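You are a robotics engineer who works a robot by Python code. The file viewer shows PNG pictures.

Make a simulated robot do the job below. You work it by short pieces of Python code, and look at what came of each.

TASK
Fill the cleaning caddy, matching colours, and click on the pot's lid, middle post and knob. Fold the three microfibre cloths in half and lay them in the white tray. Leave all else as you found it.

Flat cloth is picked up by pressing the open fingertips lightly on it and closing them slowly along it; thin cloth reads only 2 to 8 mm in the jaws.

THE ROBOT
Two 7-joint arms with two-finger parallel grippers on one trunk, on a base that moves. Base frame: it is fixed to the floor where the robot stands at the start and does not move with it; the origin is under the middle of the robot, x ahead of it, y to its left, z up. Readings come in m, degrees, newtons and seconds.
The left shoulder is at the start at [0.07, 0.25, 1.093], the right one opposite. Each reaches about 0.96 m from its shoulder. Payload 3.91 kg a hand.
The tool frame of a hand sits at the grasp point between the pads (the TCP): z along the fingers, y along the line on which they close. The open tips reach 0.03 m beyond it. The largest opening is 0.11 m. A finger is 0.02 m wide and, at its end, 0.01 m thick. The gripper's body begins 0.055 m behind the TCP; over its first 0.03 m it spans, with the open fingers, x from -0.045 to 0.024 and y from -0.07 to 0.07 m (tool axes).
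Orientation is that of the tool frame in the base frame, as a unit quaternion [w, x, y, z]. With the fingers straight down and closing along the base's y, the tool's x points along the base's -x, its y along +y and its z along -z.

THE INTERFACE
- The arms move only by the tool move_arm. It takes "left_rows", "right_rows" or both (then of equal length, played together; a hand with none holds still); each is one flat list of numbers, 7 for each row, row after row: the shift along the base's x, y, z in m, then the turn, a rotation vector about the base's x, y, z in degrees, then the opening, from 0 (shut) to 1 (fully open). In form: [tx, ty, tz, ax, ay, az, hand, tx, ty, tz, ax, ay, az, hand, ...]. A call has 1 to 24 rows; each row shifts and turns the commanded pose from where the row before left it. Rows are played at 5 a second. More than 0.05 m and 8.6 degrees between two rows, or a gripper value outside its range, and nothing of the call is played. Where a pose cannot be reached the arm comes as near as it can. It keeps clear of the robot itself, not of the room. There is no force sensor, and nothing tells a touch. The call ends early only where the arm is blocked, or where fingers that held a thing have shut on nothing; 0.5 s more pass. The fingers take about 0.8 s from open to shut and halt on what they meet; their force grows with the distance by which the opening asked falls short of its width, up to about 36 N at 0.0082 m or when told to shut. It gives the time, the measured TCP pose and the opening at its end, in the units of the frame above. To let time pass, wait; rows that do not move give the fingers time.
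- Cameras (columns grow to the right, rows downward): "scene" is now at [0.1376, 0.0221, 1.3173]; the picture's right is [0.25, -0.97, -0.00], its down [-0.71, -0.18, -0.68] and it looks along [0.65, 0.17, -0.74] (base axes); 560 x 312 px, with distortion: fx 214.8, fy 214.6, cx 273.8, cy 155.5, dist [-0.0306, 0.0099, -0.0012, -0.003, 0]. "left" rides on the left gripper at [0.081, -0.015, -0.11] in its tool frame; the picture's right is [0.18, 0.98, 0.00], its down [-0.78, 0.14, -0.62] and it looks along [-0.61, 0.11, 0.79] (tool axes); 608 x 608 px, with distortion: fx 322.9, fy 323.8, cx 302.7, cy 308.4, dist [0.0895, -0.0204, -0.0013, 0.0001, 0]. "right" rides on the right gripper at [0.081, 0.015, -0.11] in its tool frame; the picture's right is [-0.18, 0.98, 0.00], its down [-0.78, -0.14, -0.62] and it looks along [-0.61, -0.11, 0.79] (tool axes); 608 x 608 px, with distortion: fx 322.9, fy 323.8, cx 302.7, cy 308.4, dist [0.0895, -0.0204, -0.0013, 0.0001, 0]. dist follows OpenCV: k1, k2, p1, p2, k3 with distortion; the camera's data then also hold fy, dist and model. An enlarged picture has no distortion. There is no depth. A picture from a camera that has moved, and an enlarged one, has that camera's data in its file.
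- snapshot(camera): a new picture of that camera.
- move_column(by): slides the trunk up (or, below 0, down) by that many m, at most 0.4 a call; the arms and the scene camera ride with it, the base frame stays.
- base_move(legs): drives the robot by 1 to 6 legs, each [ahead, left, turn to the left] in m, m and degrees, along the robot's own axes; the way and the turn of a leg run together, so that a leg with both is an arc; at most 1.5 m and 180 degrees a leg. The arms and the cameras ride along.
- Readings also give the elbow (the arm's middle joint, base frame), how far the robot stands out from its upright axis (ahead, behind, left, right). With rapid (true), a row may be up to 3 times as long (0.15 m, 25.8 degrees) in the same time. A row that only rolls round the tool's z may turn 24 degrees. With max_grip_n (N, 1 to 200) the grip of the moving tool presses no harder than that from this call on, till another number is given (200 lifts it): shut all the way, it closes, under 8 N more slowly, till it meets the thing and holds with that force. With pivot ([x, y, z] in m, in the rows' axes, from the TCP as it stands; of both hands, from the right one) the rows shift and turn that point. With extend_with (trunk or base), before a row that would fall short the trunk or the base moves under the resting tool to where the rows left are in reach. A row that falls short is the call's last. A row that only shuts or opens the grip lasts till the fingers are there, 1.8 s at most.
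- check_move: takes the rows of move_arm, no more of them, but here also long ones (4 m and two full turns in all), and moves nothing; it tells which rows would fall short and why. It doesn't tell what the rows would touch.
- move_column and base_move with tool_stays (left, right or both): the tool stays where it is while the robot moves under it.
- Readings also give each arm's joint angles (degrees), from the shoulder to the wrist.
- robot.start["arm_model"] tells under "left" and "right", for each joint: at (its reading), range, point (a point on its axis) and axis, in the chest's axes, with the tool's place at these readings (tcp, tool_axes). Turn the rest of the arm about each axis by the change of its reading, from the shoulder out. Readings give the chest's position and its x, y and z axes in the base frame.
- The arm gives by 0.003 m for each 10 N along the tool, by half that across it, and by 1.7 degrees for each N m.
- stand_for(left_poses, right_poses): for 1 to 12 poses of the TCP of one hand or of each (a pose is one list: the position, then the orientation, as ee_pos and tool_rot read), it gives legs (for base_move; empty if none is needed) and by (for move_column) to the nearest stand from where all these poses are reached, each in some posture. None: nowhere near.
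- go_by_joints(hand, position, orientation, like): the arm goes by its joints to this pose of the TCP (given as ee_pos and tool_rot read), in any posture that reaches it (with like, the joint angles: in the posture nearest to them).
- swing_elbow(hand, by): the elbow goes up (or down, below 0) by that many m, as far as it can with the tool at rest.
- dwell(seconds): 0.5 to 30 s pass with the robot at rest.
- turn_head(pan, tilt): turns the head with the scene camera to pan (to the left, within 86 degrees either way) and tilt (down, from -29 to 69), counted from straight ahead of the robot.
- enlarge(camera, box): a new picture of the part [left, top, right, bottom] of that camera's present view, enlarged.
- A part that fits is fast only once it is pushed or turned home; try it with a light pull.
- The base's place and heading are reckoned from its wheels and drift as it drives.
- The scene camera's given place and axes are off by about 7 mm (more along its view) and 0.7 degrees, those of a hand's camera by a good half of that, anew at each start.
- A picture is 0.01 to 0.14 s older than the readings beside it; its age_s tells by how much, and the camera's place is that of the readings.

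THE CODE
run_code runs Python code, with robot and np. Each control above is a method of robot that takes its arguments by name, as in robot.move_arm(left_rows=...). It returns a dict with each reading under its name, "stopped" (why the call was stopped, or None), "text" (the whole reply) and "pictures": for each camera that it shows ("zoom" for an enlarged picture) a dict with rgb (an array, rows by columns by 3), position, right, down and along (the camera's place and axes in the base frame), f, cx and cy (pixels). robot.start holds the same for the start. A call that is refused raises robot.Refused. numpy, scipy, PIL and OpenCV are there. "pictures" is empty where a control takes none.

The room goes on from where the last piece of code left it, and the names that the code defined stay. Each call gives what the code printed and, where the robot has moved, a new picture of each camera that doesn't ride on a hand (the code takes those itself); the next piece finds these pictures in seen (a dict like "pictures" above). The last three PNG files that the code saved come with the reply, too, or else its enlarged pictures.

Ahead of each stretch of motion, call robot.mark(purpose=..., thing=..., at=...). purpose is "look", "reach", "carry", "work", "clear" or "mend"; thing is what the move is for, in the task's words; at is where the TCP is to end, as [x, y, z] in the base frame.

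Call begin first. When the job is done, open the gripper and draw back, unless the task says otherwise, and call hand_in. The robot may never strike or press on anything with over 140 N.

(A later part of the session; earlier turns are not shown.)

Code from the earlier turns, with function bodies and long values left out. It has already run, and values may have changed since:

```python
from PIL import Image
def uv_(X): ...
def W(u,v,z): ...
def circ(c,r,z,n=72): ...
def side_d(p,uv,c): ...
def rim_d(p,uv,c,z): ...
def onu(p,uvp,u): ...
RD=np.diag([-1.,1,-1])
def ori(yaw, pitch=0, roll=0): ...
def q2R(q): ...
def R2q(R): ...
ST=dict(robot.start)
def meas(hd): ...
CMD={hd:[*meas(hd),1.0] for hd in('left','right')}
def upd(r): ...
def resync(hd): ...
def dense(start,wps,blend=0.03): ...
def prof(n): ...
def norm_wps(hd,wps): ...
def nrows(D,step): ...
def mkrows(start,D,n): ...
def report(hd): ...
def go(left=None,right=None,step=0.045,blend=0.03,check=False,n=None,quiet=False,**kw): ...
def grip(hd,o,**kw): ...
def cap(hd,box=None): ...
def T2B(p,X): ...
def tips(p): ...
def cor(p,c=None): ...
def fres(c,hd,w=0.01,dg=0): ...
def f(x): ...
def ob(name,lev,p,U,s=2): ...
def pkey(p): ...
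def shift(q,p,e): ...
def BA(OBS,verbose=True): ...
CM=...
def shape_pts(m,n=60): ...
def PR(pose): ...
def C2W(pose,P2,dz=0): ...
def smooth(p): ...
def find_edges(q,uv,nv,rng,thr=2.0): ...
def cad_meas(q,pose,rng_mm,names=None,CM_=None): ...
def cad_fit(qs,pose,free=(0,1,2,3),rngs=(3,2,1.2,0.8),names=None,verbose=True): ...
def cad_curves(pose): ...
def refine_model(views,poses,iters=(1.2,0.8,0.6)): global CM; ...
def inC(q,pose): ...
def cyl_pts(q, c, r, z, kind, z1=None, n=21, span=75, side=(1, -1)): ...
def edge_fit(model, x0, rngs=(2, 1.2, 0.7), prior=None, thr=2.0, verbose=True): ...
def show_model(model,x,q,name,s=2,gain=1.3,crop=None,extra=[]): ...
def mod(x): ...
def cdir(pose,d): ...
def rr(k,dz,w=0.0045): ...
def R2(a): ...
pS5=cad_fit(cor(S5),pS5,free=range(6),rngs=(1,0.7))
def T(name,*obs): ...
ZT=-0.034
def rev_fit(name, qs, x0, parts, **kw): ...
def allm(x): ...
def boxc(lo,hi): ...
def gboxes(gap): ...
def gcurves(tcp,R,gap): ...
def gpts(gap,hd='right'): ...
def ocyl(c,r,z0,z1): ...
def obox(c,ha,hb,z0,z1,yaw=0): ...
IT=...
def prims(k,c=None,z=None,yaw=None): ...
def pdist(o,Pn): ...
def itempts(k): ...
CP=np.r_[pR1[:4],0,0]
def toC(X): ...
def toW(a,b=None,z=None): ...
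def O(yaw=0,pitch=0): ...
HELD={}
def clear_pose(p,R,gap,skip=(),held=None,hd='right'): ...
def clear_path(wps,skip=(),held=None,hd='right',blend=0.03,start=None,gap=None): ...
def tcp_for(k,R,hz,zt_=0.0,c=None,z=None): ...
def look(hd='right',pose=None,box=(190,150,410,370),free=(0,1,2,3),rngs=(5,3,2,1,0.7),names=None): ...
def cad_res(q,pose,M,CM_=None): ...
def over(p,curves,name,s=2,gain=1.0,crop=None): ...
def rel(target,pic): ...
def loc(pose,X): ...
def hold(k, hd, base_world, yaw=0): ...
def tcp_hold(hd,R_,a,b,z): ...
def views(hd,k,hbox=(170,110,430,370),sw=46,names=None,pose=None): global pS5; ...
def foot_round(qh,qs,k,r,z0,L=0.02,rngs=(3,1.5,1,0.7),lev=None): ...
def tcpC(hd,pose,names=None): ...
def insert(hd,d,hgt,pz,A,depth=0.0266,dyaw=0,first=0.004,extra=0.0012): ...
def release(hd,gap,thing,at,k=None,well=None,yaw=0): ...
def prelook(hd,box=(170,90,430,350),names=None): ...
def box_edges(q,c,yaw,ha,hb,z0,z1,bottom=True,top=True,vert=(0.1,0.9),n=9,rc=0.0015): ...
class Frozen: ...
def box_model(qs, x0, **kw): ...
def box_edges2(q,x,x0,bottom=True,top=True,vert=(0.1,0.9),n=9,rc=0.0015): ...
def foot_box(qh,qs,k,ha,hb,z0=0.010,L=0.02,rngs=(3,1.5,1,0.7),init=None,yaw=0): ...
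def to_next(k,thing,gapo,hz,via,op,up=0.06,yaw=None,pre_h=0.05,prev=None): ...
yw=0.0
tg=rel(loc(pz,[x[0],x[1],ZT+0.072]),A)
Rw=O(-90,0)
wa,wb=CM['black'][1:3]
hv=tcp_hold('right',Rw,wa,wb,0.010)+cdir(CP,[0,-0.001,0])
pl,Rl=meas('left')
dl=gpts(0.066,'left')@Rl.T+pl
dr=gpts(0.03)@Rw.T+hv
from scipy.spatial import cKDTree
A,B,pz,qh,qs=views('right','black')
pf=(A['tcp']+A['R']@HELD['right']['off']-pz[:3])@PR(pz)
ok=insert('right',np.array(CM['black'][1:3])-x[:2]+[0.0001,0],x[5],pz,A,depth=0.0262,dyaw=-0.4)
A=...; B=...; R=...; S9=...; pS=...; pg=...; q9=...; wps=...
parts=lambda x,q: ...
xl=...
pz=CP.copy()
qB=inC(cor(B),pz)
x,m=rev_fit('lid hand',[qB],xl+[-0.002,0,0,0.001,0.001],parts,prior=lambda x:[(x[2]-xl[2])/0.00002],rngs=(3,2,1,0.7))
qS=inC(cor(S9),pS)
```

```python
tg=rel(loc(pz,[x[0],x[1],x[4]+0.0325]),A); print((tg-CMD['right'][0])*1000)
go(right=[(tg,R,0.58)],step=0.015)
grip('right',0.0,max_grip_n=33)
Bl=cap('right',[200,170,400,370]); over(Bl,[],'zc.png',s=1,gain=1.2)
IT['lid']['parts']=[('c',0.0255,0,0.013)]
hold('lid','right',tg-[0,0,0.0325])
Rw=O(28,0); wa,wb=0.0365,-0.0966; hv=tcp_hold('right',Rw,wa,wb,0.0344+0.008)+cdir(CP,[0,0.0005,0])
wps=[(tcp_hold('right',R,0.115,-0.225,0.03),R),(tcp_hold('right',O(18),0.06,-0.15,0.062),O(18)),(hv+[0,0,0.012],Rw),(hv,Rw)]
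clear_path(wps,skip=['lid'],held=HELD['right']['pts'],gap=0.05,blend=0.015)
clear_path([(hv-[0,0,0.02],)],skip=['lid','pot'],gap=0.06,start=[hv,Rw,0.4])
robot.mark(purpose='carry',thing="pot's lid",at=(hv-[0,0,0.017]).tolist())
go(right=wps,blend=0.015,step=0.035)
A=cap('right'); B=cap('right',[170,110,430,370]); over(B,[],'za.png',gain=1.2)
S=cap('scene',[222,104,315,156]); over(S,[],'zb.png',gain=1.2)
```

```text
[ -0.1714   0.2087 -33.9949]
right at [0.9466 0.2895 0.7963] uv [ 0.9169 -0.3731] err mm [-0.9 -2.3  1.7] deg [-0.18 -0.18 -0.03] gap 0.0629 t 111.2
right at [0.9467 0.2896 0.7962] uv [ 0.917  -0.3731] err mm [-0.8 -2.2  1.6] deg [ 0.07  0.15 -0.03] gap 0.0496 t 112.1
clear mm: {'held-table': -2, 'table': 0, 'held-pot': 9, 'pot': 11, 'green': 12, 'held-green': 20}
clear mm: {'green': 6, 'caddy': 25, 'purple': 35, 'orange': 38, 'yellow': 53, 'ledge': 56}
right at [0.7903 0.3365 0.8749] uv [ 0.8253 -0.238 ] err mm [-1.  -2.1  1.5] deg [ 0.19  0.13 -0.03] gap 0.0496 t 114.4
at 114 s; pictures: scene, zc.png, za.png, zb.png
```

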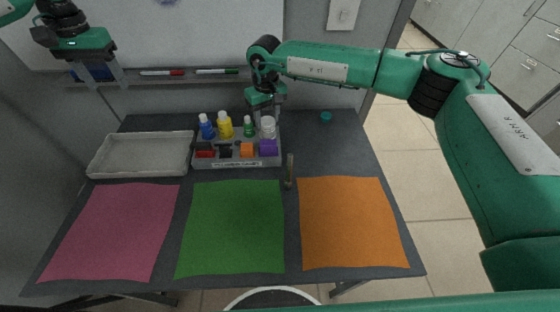

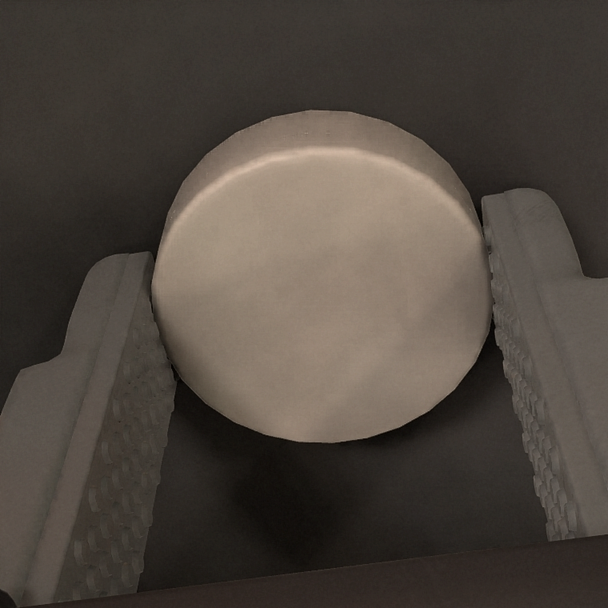

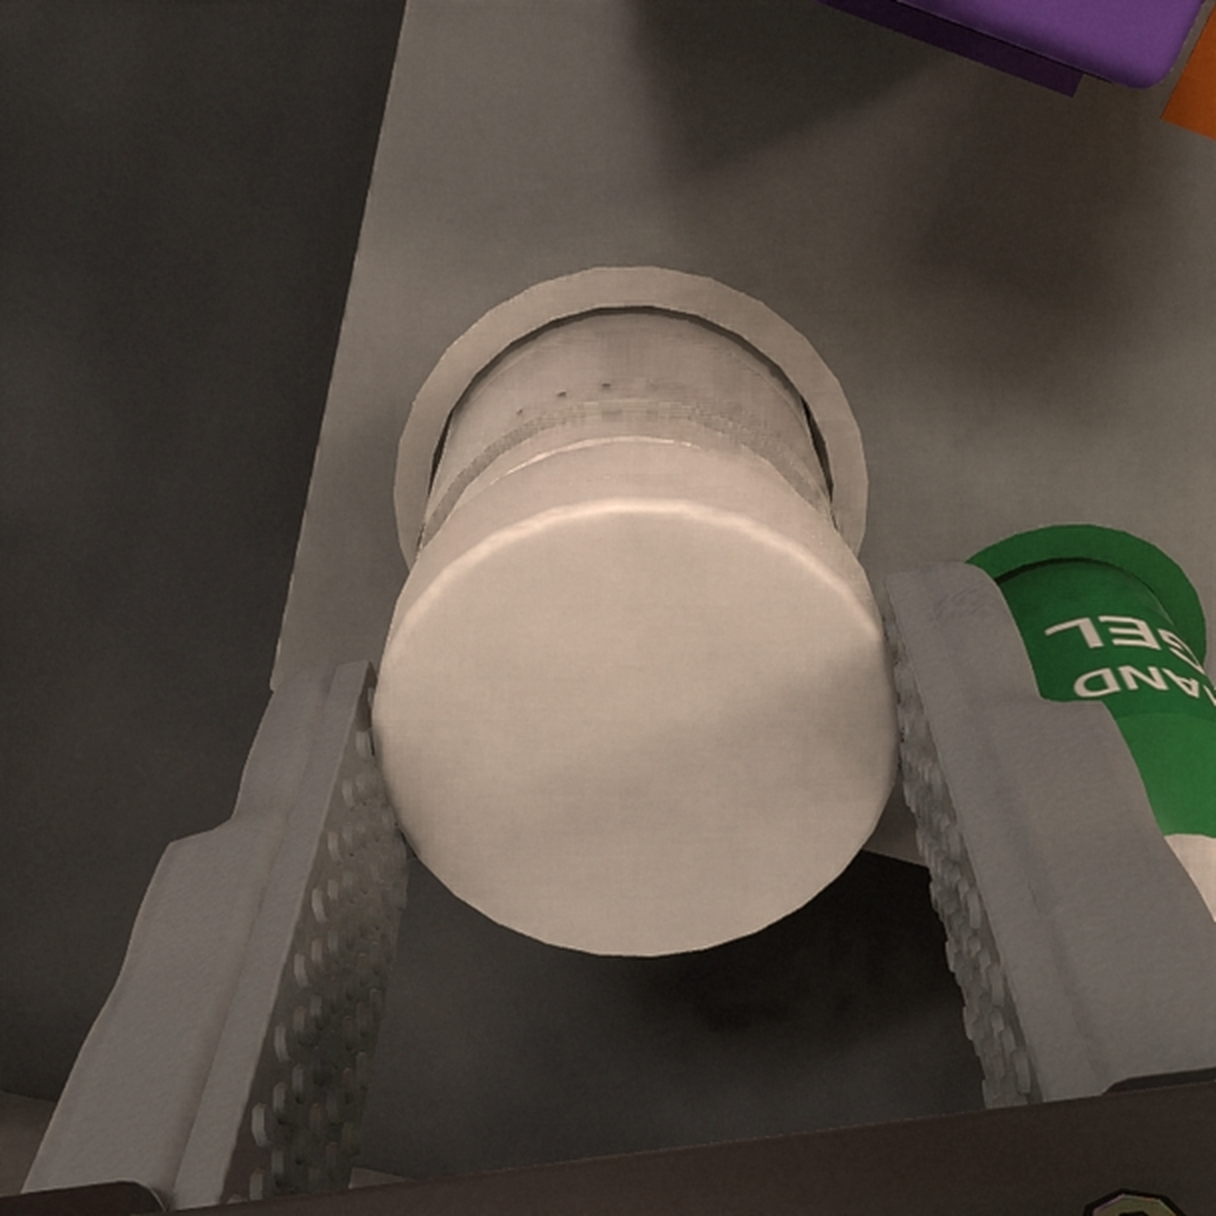

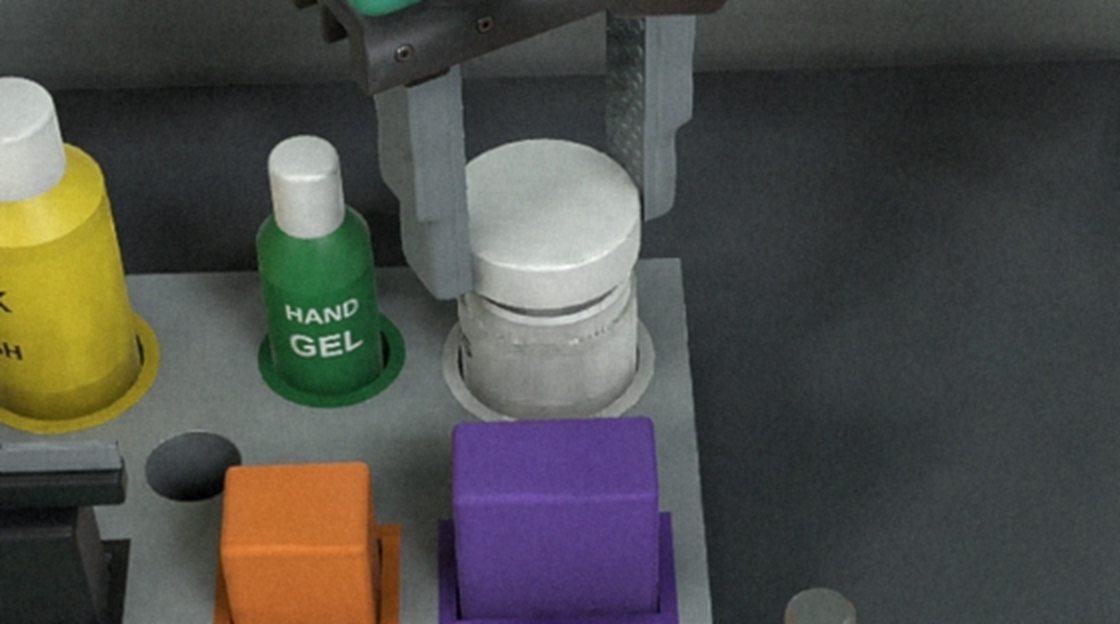

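```python
pz=cad_fit([cor(A),cor(B)],np.r_[CP[:3]+cdir(CP,[-0.002,0,0]),CP[3:]],rngs=(3,2,1,0.7),names=['out','white','green','mid']); pz=cad_fit([cor(A),cor(B)],pz,free=range(6),rngs=(1,0.7),names=['out','white','green','mid'])
Sf=cap('scene',[188,112,292,170]); pS=cad_fit([cor(Sf),cor(S)],pS5,free=(0,1,2),rngs=(2,1,0.7))
qh=inC(cor(B),pz); qs=inC(cor(S),pS); pf=(A['tcp']+A['R']@HELD['right']['off']-pz[:3])@PR(pz); print('pred',pf)
def mod(x):
    return [(qh,*cyl_pts(qh,x,x[2],x[3],'far',span=70)),(qh,*cyl_pts(qh,x,x[2],x[4],'near',span=70)),(qs,*cyl_pts(qs,x,x[2],x[3],'far',span=(-75,55))),(qs,*cyl_pts(qs,x,x[2],x[4],'near',span=(-50,70)))]
x=edge_fit(mod,[pf[0],pf[1],0.0254,pf[2]+0.0125,pf[2]],rngs=(1.5,1,0.6),thr=1.0)
def modp(x): return [(qh,*cyl_pts(qh,x,x[2],0.004,'side',0.02)),(qs,*cyl_pts(qs,x,x[2],0.003,'side',0.02))]
xp2=edge_fit(modp,[0.0365,-0.0966,0.0242],rngs=(0.8,0.5),thr=1.0)
show_model(lambda _:mod(x)+modp(xp2),0,qh,'za.png',gain=1.2,extra=cad_curves(np.zeros(6))[2:4]); show_model(lambda _:mod(x)+modp(xp2),0,qs,'zb.png',s=4,crop=(700,200,1500,900),gain=1.2)
```

```text
caddy [ 0.7886 -0.1419  0.7983] yaw 39.16 tilt [0. 0.] n 245 med 0.25
caddy [ 0.7886 -0.1418  0.7982] yaw 39.13 tilt [ 0.14 -0.43] n 241 med 0.24
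caddy [ 0.7944 -0.143   0.8019] yaw 39.06 tilt [-0.16  0.04] n 744 med 0.14
pred [ 0.0371 -0.0961  0.0437]
fit [ 0.0358 -0.0964  0.0251  0.0575  0.0433] n 75 of 84 med mm 0.108
fit [ 0.037  -0.0964  0.0244] n 35 of 40 med mm 0.092
at 114 s; pictures: za.png, zb.png
```

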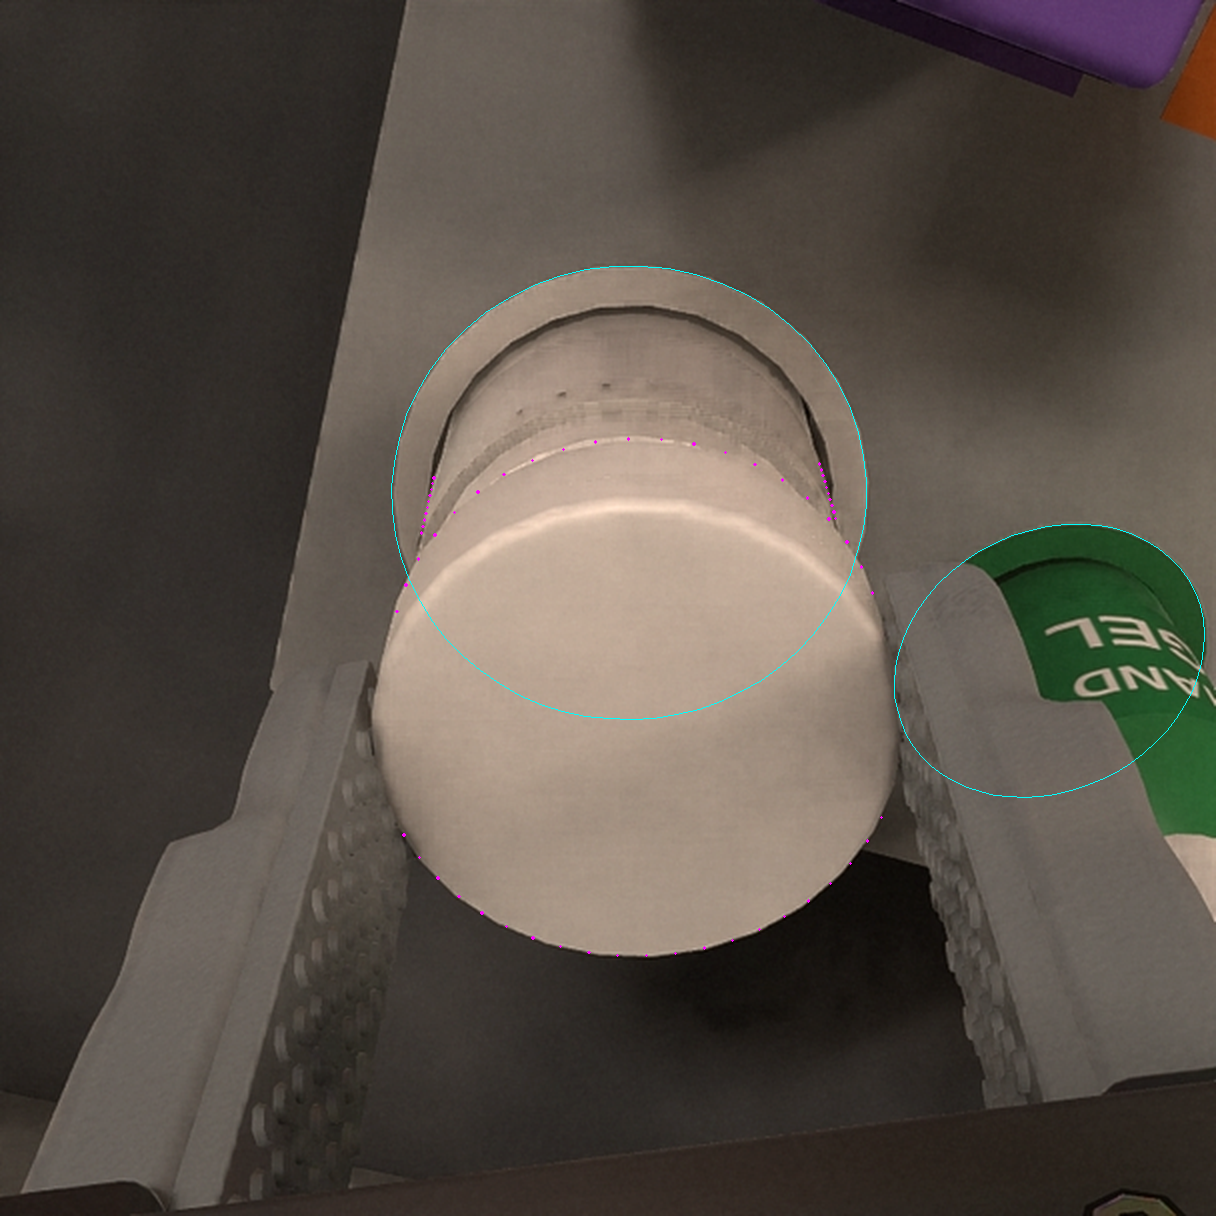

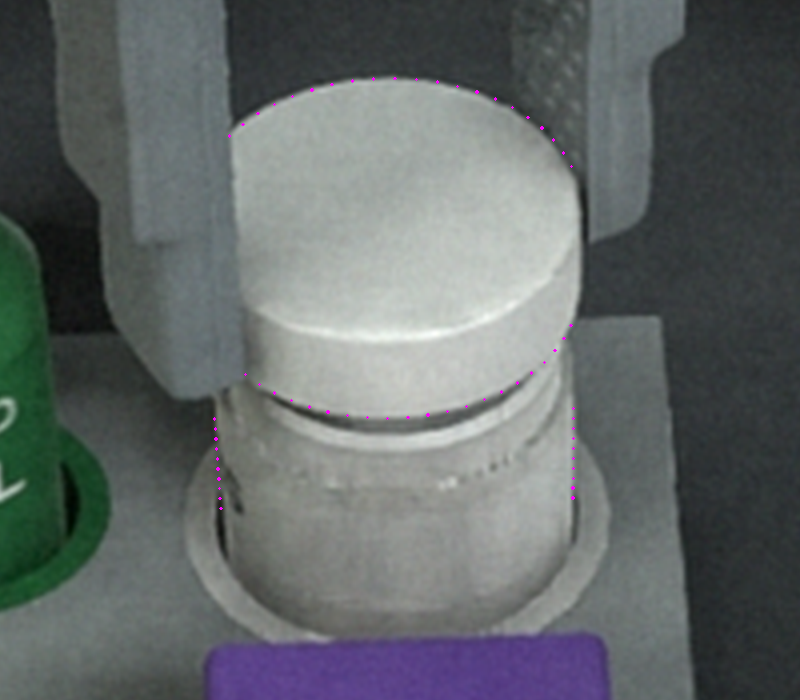

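```python
NM=['out','white','green','mid']
def tcpC(hd,pose,names=None):
    A=cap(hd); pz=cad_fit(cor(A),pose,free=(0,1,2),rngs=(3,2,1,0.7),names=names,verbose=False); return (A['tcp']-pz[:3])@PR(pz),A,pz
t0,_,_=tcpC('right',pz,NM); p0=CMD['right'][0].copy(); dv=cdir(pz,[0.0007,-0.0001,0])
robot.mark(purpose='work',thing="pot's lid",at=(p0+dv-[0,0,0.0185]).tolist())
go(right=[(p0+dv-[0,0,0.004],),(p0+dv-[0,0,0.020],)],n=5,blend=0.002)
t1,A1,p1=tcpC('right',pz,NM); print('moved mm',(t1-t0)*1000,'lid bottom z',0.0434+(t1-t0)[2])
B1=cap('right',[170,110,430,370]); over(B1,[],'za.png',gain=1.2,s=1)
S=cap('scene',[222,104,315,156]); over(S,[],'zb.png',s=4,crop=(700,200,1500,900),gain=1.2)
```

```text
right at [0.7907 0.3366 0.8606] uv [ 0.8257 -0.2382] err mm [-1.2 -2.4  7.2] deg [ 0.32 -0.06 -0.18] gap 0.0496 t 115.5
moved mm [  0.4188  -0.4784 -14.8045] lid bottom z 0.028595480694336983
at 116 s; pictures: scene, za.png, zb.png
```

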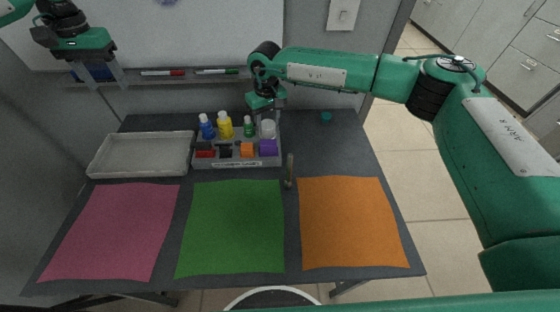

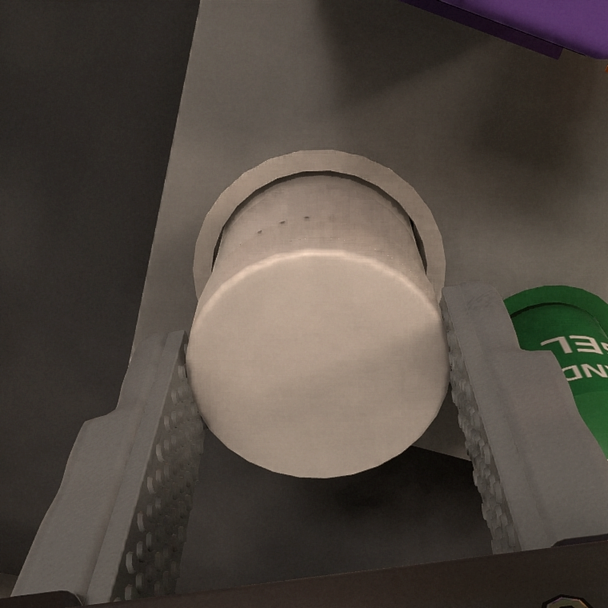

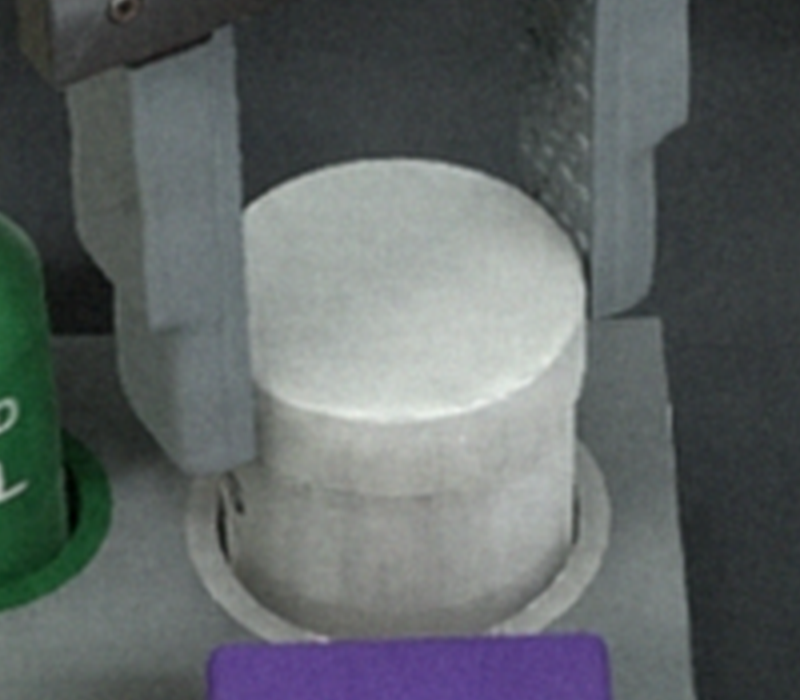

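```python
go(right=[(CMD['right'][0]-[0,0,0.006],)],n=3)
t2,A2,p2=tcpC('right',pz,NM); print('moved mm',(t2-t0)*1000,'lid bottom z',0.0434+(t2-t0)[2])
B2=cap('right',[170,110,430,370]); over(B2,[],'za.png',gain=1.2,s=1)
S2_=cap('scene',[222,104,315,156]); over(S2_,[],'zb.png',s=4,crop=(700,200,1500,900),gain=1.2)
def lid_in_hand(Bq):
    q=cor(Bq); q=dict(q); Rr=Bq['R']@RD; q['position']=Rr.T@(q['position']-Bq['tcp'])
    for k in('right','down','along'): q[k]=Rr.T@q[k]
    return edge_fit(lambda x:[(q,*cyl_pts(q,x,0.0254,x[2],'far',span=70))],[0,0,-0.0198],rngs=(2,1,0.6),prior=lambda x:[x[0]/0.0001])
lid_in_hand(B);lid_in_hand(B1);lid_in_hand(B2)
```

```text
right at [0.7903 0.3366 0.8601] uv [ 0.8254 -0.2379] err mm [-1.6 -2.4 12.7] deg [ 0.32 -0.06 -0.03] gap 0.0496 t 116.3
moved mm [  0.2139  -0.2376 -15.5102] lid bottom z 0.02788984904099985
fit [ 0.      0.0001 -0.0207] n 22 of 21 med mm 0.031
fit [ 0.     -0.     -0.0203] n 22 of 21 med mm 0.038
fit [ 0.     -0.     -0.0207] n 22 of 21 med mm 0.029
at 116 s; pictures: scene, za.png, zb.png
```

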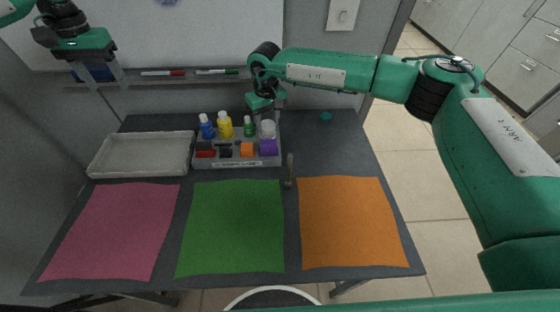

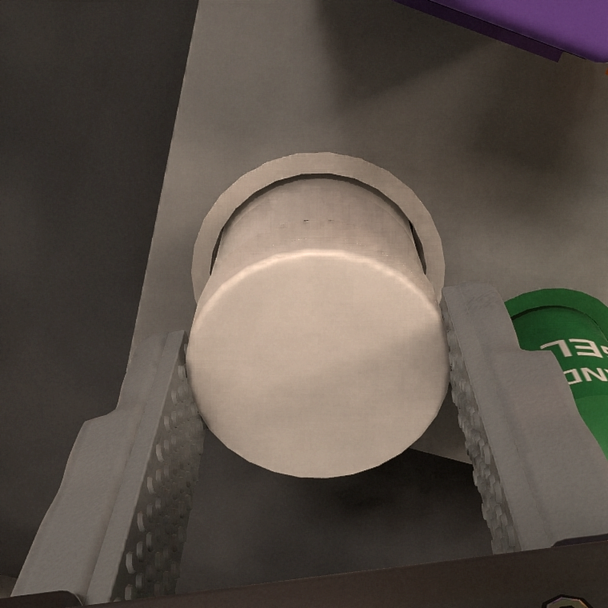

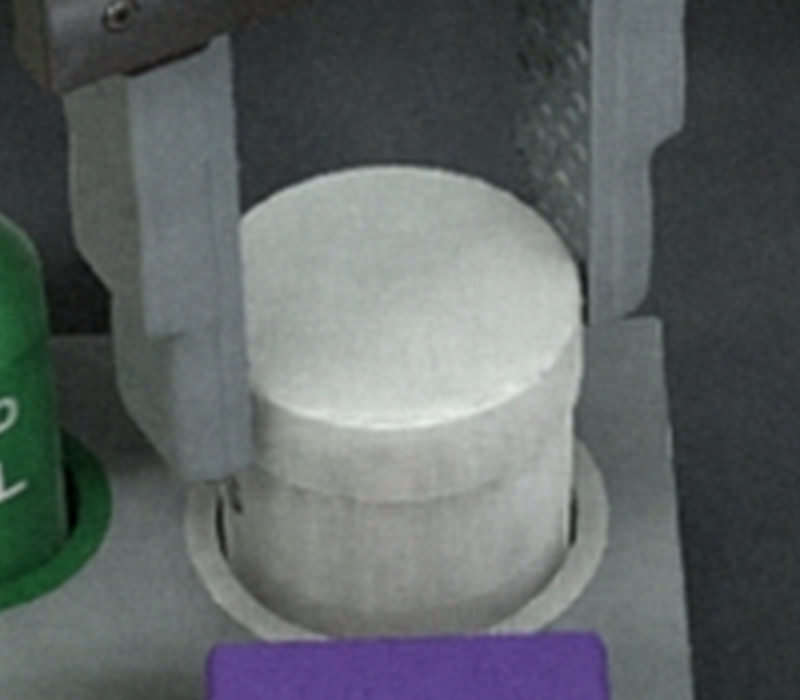

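```python
seat=CMD['right'][0]+[0,0,0.0107]
go(right=[(seat+[0,0,0.005],)],n=3)
t3,A3,p3=tcpC('right',pz,NM); print('moved mm',(t3-t0)*1000,'lid bottom z',0.0434+(t3-t0)[2])
B3=cap('right',[170,110,430,370]); S3_=cap('scene',[222,104,315,156])
def side(ims,name):
    w=sum(i.width for i in ims); o=Image.new('RGB',(w,max(i.height for i in ims))); x_=0
    for i in ims: o.paste(i,(x_,0)); x_+=i.width
    o.save(name)
side([over(b,[],None,gain=1.3,crop=(350,250,950,700)) for b in(B2,B3)],'za.png')
side([over(s_,[],None,s=4,crop=(820,300,1380,880),gain=1.2) for s_ in(S2_,S3_)],'zb.png')
```

```text
right at [0.7908 0.3372 0.8654] uv [ 0.8262 -0.2378] err mm [-1.1 -1.8  2.3] deg [ 0.29  0.19 -0.03] gap 0.0496 t 117.3
moved mm [  0.795   -0.0973 -10.8575] lid bottom z 0.0325425230597628
at 117 s; pictures: scene, za.png, zb.png
```

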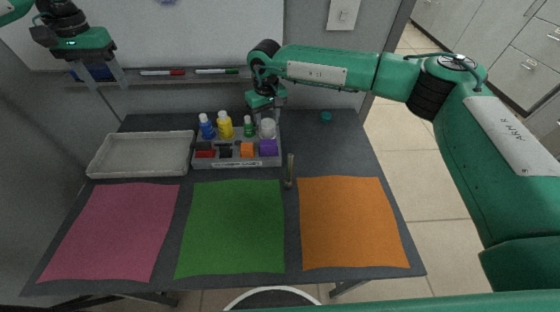

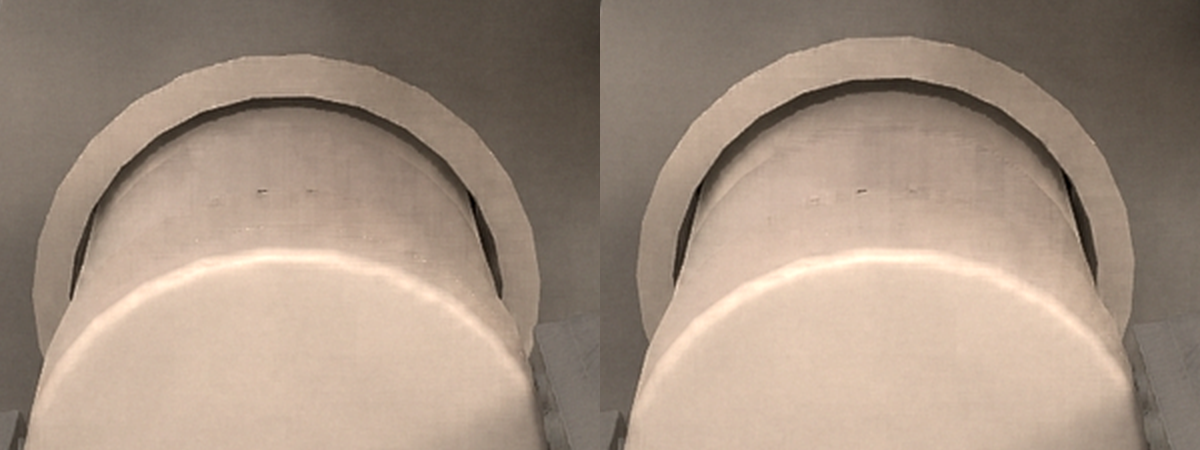

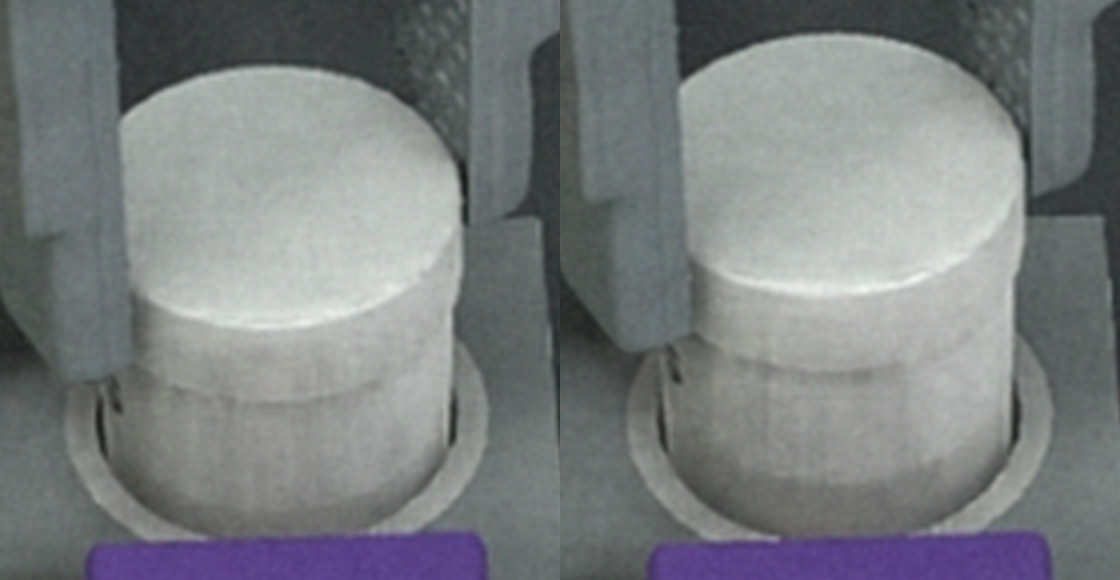

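```python
go(right=[(seat-[0,0,0.0012],)],n=2)
t4,_,_=tcpC('right',pz,NM); print('lid bottom z',0.0434+(t4-t0)[2])
p0=CMD['right'][0].copy()
release('right',0.058,"pot's lid",p0+[0,0,0.06]); IT['lid']['c']=[0.0365,-0.0965]; IT['lid']['z']=0.028
R=O(0,0); pg=tcp_for('post',R,0.133); pre=pg+[0,0,0.055]; p0=CMD['right'][0]
wps=[(p0+[0,0,0.05],None,None),(toW(-0.07,-0.125,0.165),O(10),0.45),(pre+[0,0,0.008],R,0.38),(pre,R,0.38)]
clear_path(wps,blend=0.015,skip=['pot']); clear_path(wps+[(pg,)],skip=['lid','post','pot'],blend=0.015)
robot.mark(purpose='reach',thing='middle post',at=pg.tolist())
go(right=wps,blend=0.015)
A=cap('right'); B=cap('right',[190,110,410,330]); pz=cad_fit([cor(A)],CP,rngs=(5,3,2,1,0.7),names=['out','purple','orange']); qB=inC(cor(B),pz)
S=cap('scene',[245,140,338,192]); pS=cad_fit([cor(cap('scene',[188,112,292,170])),cor(S)],pS5,free=(0,1,2),rngs=(2,1,0.7)); qs=inC(cor(S),pS)
x,m=rev_fit('post',[qB,qs],[-0.1514,-0.1478,0.0069,0.1136,0.0118,ZT],lambda x,q:[(x[2],x[3],'far'),(x[2],0.03,'side',0.10),(x[4],x[5]+0.004,'side',x[5]+0.022)],rngs=(2,1,0.7),prior=lambda x:[(x[5]-ZT)/0.0001])
show_model(m,x,qB,'za.png',gain=1.2,extra=[(t-pz[:3])@PR(pz) for t in tips(B)]); show_model(m,x,qs,'zb.png'); over(cor(A),cad_curves(pz),'zc.png',s=1)
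```

```text
right at [0.7909 0.3369 0.8602] uv [ 0.826  -0.2381] err mm [-1.  -2.1  3.3] deg [ 0.29  0.19 -0.18] gap 0.0496 t 118.0
lid bottom z 0.02818321898873137
clear mm: {'lid': 3, 'green': 6, 'post': 17, 'caddy': 30, 'purple': 36, 'orange': 41}
clear mm: {'green': 6, 'caddy': 30, 'purple': 36, 'orange': 41, 'ledge': 55, 'yellow': 55}
right at [0.6774 0.1771 0.9544] uv [ 0.6371 -0.2903] err mm [-0.9 -2.7  1.9] deg [ 0.04 -0.11 -0.03] gap 0.0425 t 121.0
caddy [ 0.7884 -0.1421  0.8001] yaw 39.06 tilt [0. 0.] n 103 med 0.12
caddy [ 0.7946 -0.1432  0.802 ] yaw 39.06 tilt [-0.16  0.04] n 497 med 0.1
post fit [-0.1503 -0.148   0.007   0.1119  0.012  -0.034 ] n 117 of 122 med mm 0.134
at 121 s; pictures: scene, za.png, zb.png, zc.png
```

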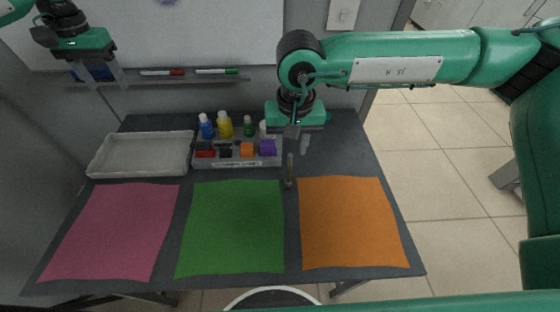

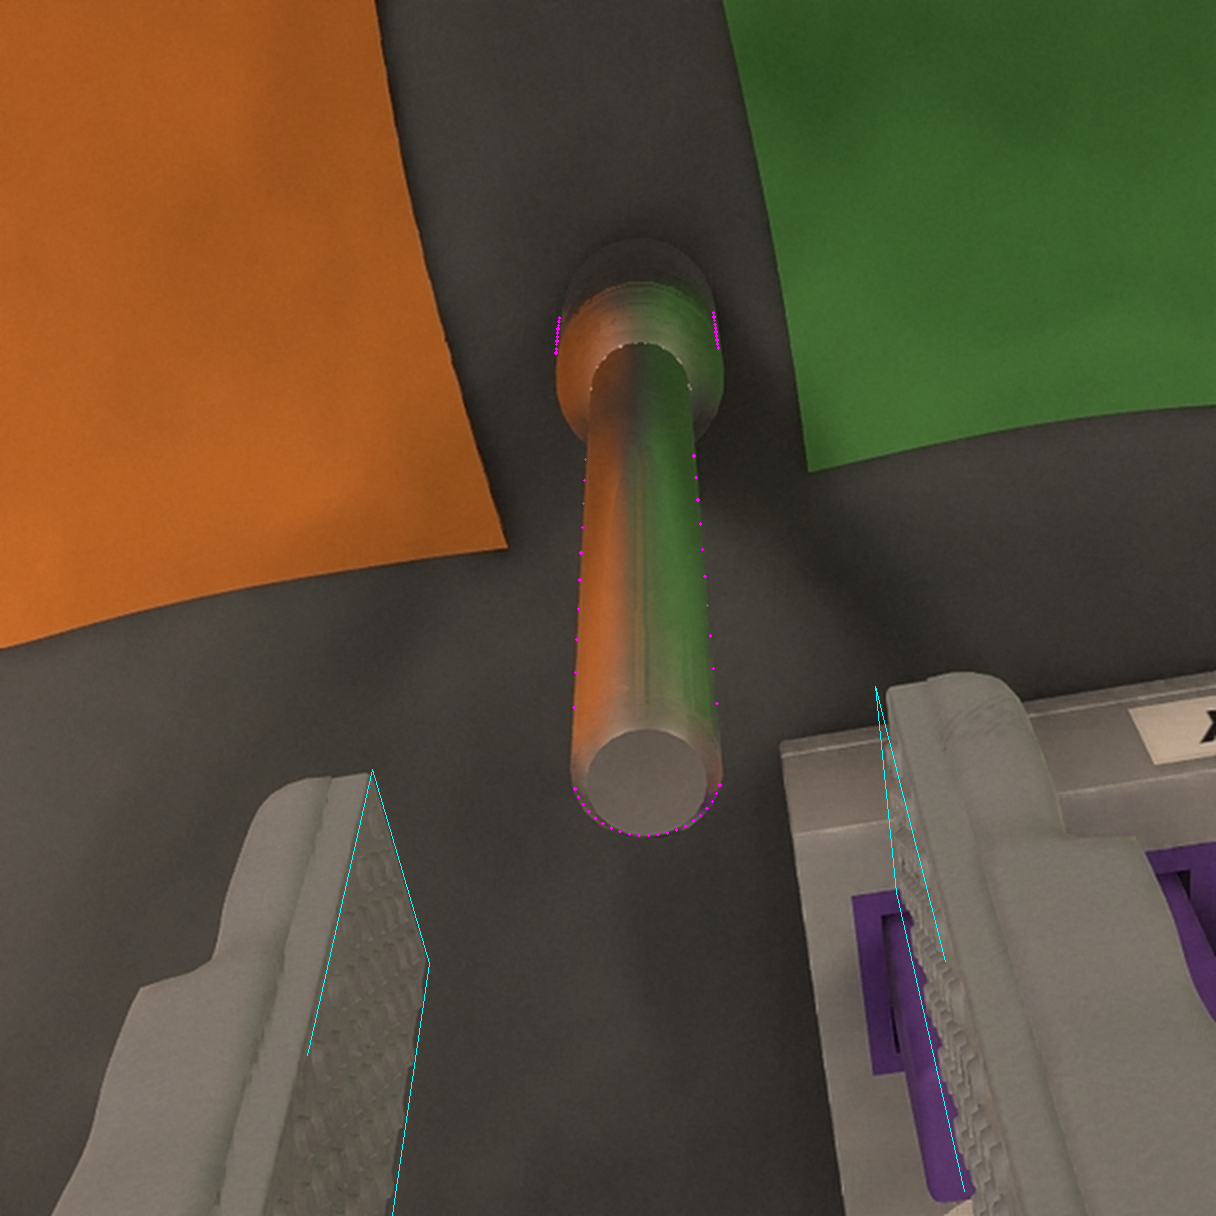

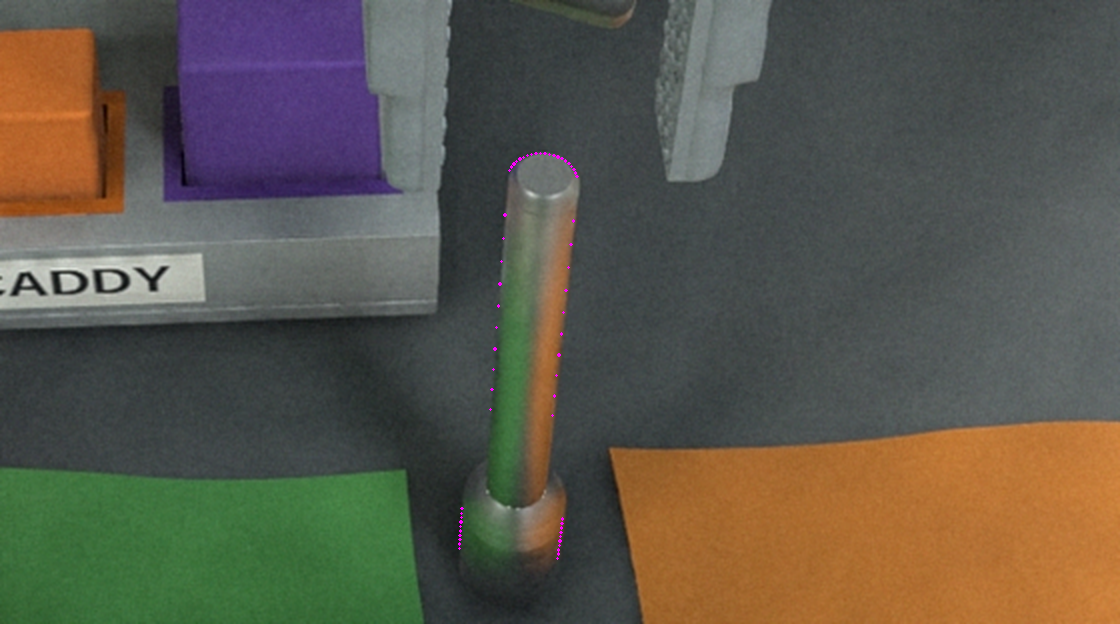

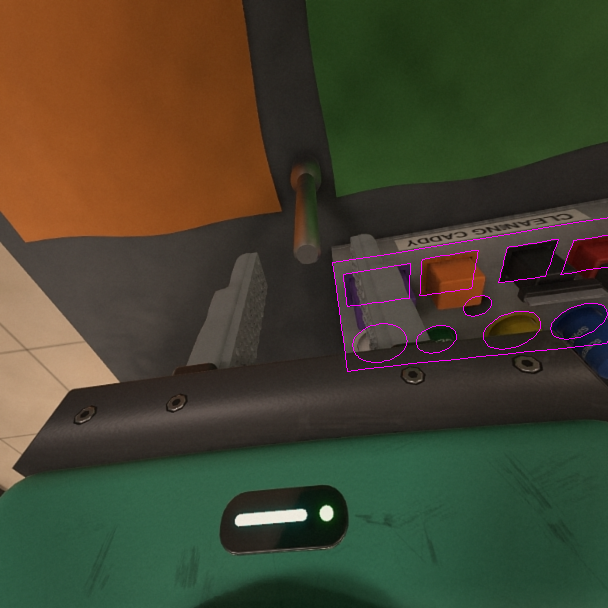

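```python
tg=rel(loc(pz,[x[0],x[1]-0.0003,ZT+0.133]),A); print((tg-pg)*1000)
go(right=[(tg,R,0.25)],step=0.025)
grip('right',0.0,max_grip_n=200)
Bq=cap('right',[190,110,410,330]); over(Bq,[],'zc.png',s=1,gain=1.2)
hold('post','right',tg-[0,0,0.133]+cdir(CP,[0,0.0003,0]))
Rw=O(0,0); hv=tcp_hold('right',Rw,0,0,0.010)+cdir(CP,[0,-0.0005,0])
wps=[(tcp_hold('right',R,-0.145,-0.142,0.035),R),(tcp_hold('right',R,-0.07,-0.06,0.06),R),(tcp_hold('right',Rw,-0.002,-0.004,0.06),Rw),(hv,Rw)]
clear_path(wps,skip=['post'],held=HELD['right']['pts'],gap=0.014,blend=0.012)
clear_path([(hv-[0,0,0.04],)],skip=['post'],gap=0.028,start=[hv,Rw,0.4])
robot.mark(purpose='carry',thing='middle post',at=(hv-[0,0,0.0366]).tolist())
go(right=wps,blend=0.012,step=0.035)
A=cap('right'); B=cap('right',[220,120,390,290]); over(B,[],'za.png',gain=1.4)
S=cap('scene',[190,112,283,164]); over(S,[],'zb.png',gain=1.3)
```

```text
[ 0.4478  0.6723 -0.3312]
right at [0.6777 0.1781 0.8993] uv [ 0.638  -0.2898] err mm [-1.1 -2.4  2.1] deg [ 0.25 -0.03  0.08] gap 0.0265 t 122.5
right at [0.6777 0.1782 0.8995] uv [ 0.6381 -0.2897] err mm [-1.1 -2.3  2.3] deg [ 0.04 -0.11  0.08] gap 0.0133 t 123.1
clear mm: {'held-table': 0, 'held-caddy': 10, 'held-purple': 18, 'held-orange': 19, 'held-black': 22, 'held-yellow': 23}
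clear mm: {'yellow': 14, 'green': 24, 'black': 34, 'orange': 46, 'purple': 59, 'lid': 60}
right at [0.7015 0.3874 0.9429] uv [ 0.7886 -0.1425] err mm [-1.3 -2.   1.4] deg [ 0.22 -0.29  0.08] gap 0.0133 t 125.7
at 126 s; pictures: scene, zc.png, za.png, zb.png
```

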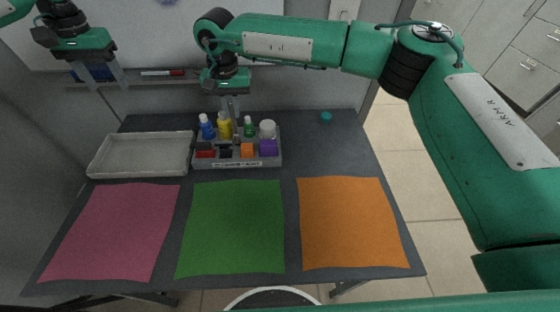

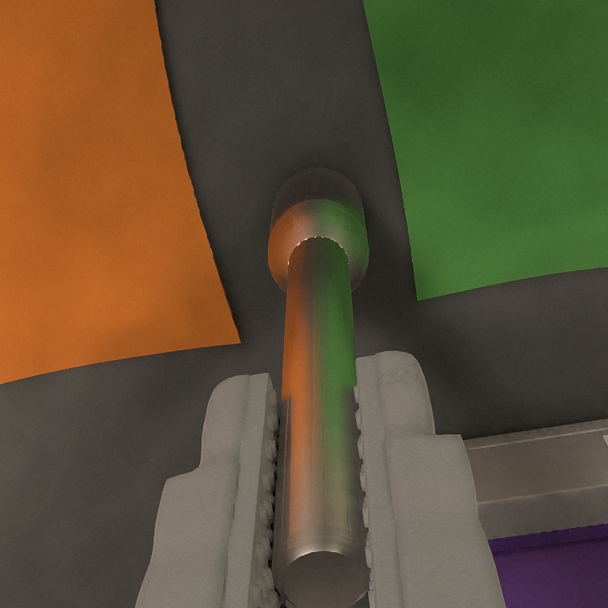

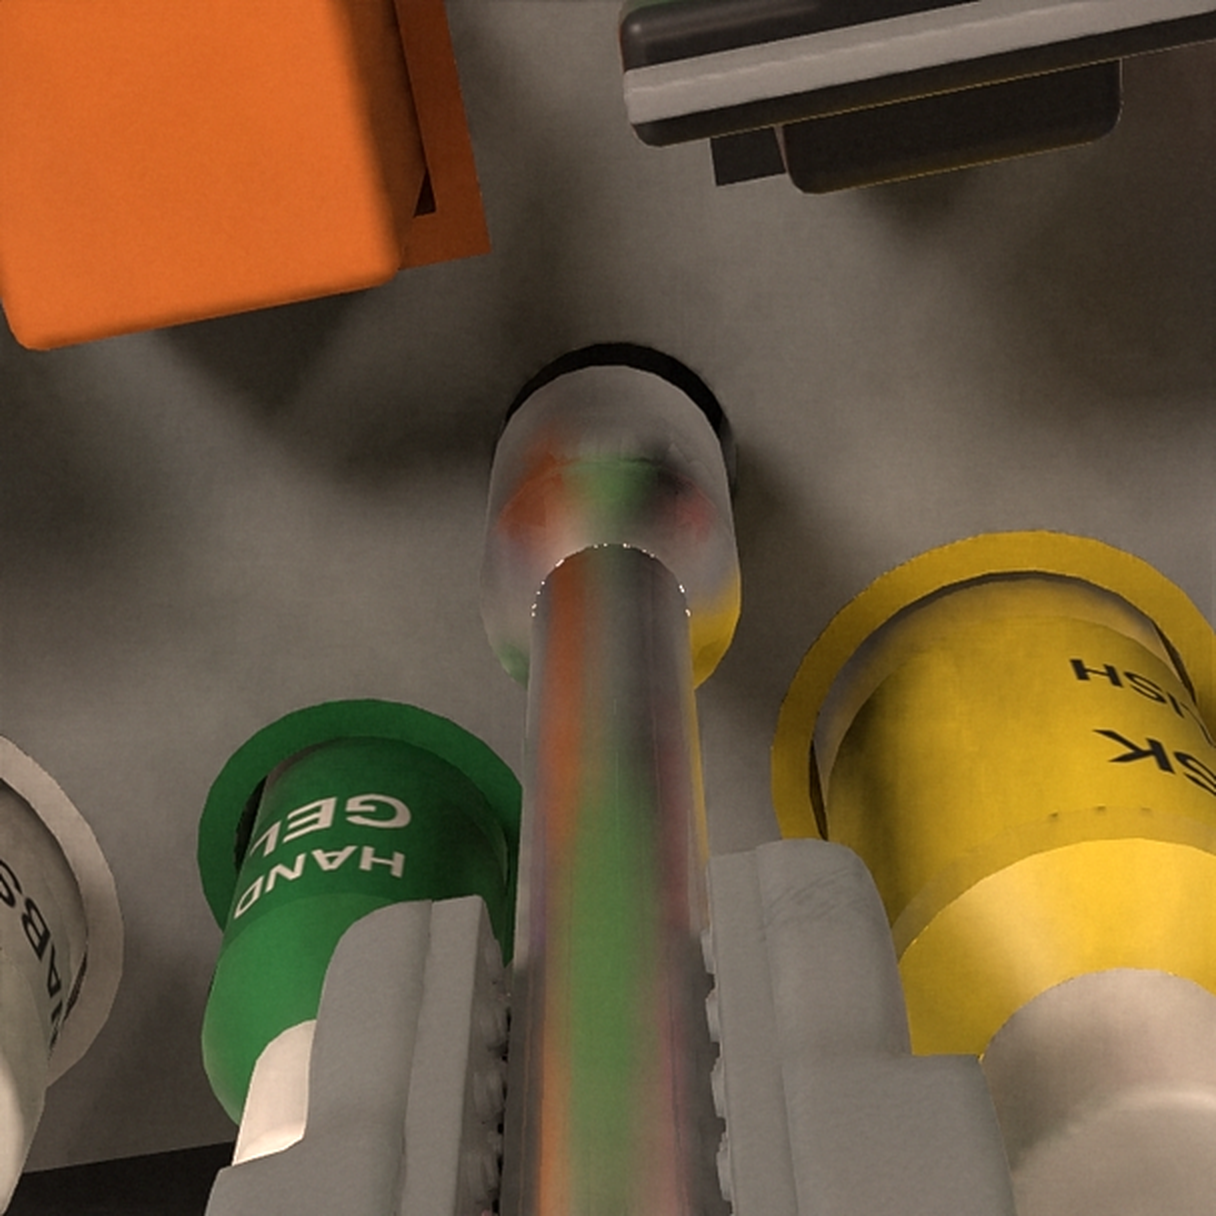

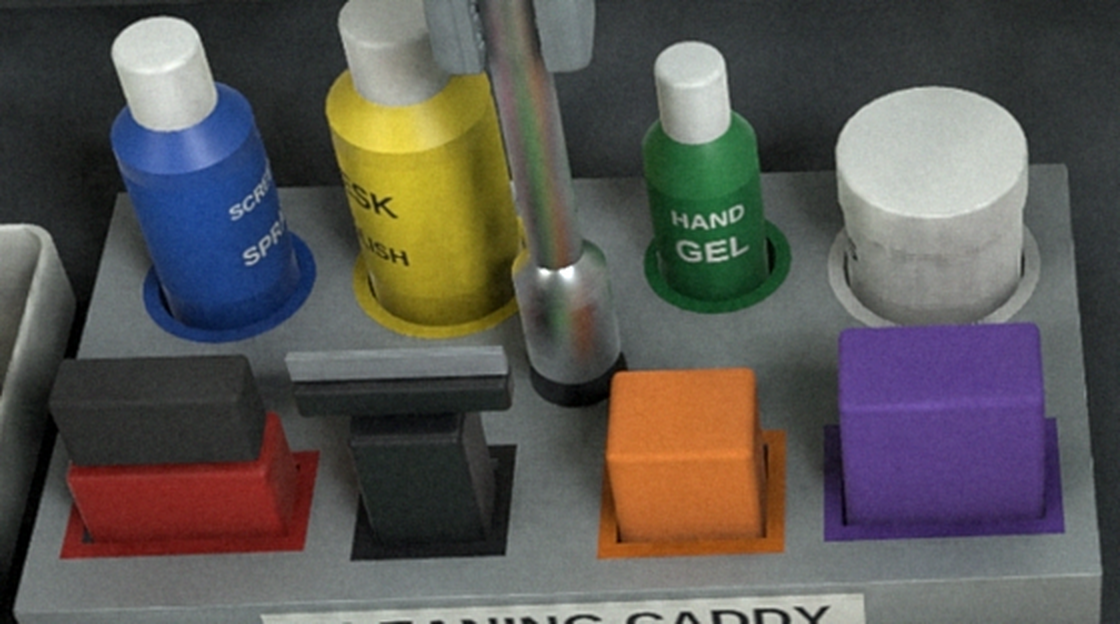

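```python
B0=cap('right',[120,60,490,330])
pz=cad_fit([cor(A),cor(B0)],np.r_[CP[:3]+cdir(CP,[-0.002,-0.001,0]),CP[3:]],rngs=(3,2,1,0.7)); pz=cad_fit([cor(A),cor(B0),cor(B)],pz,free=range(6),rngs=(1,0.7))
pS=cad_fit([cor(S)],pS5,free=(0,1,2),rngs=(2,1,0.7))
qh=inC(cor(B),pz); qs=inC(cor(S),pS); pf=(A['tcp']+A['R']@HELD['right']['off']-pz[:3])@PR(pz); print('pred',pf)
def mod(x): return [(qh,*cyl_pts(qh,x,x[3],x[2],'near',span=55)),(qs,*cyl_pts(qs,x,x[3],x[2],'near',span=(-70,50)))]+[(q,*cyl_pts(q,x,x[3],x[2]+0.004,'side',x[2]+0.022)) for q in(qh,qs)]
x=edge_fit(mod,[pf[0],pf[1],pf[2]-0.001,0.0118],rngs=(1.2,0.8,0.5),thr=1.0)
show_model(mod,x,qh,'za.png',crop=(400,280,850,720),extra=[circ([0,0],0.0128,0)],gain=1.5); show_model(mod,x,qs,'zb.png',s=4,crop=(950,450,1350,870),extra=[circ([0,0],0.0128,0)])
```

```text
caddy [ 0.7906 -0.1422  0.7984] yaw 39.15 tilt [0. 0.] n 801 med 0.14
caddy [ 0.7906 -0.1421  0.7984] yaw 39.17 tilt [ 0.22 -0.12] n 956 med 0.17
caddy [ 0.7945 -0.143   0.8019] yaw 39.06 tilt [-0.16  0.04] n 436 med 0.1
pred [-0.0011 -0.      0.0115]
fit [-0.0012 -0.0003  0.0099  0.0121] n 81 of 82 med mm 0.076
at 126 s; pictures: za.png, zb.png
```

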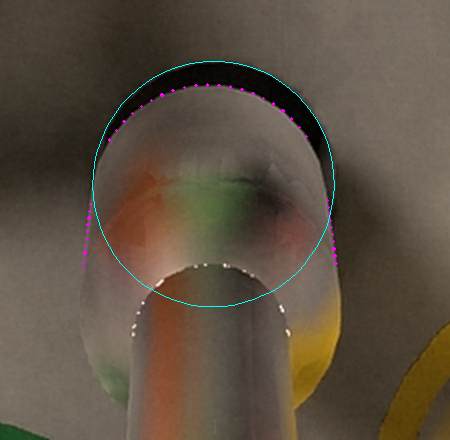

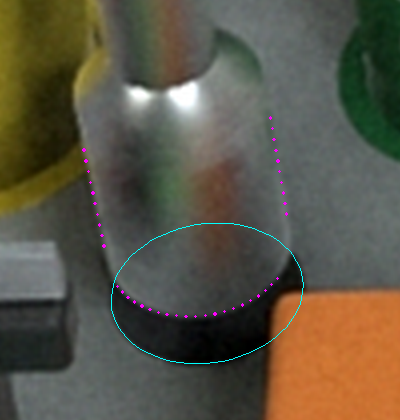

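```python
t0,_,_=tcpC('right',pz); h0=x[2]
robot.mark(purpose='work',thing='middle post',at=(CMD['right'][0]-[0,0,0.037]).tolist())
ok=insert('right',np.array([0.0012,0.0004]),x[2],pz,A,depth=0.0262)
t1,A1,p1=tcpC('right',pz); print('foot z',h0+(t1-t0)[2])
B1=cap('right',[220,120,390,290]); over(B1,[],'za.png',gain=1.4,s=1)
S1_=cap('scene',[190,112,283,164]); over(S1_,[],'zb.png',gain=1.3)
```

```text
entry off mm [ 0.6 -0.1  0.7]
depth mm 25.1 side [0.4954 0.0347]
right at [0.7021 0.3879 0.9079] uv [ 0.7894 -0.1425] err mm [-1.4 -2.6  4.3] deg [ 0.22 -0.29  0.08] gap 0.0133 t 128.0
foot z -0.025145847628574892
at 128 s; pictures: scene, za.png, zb.png
```

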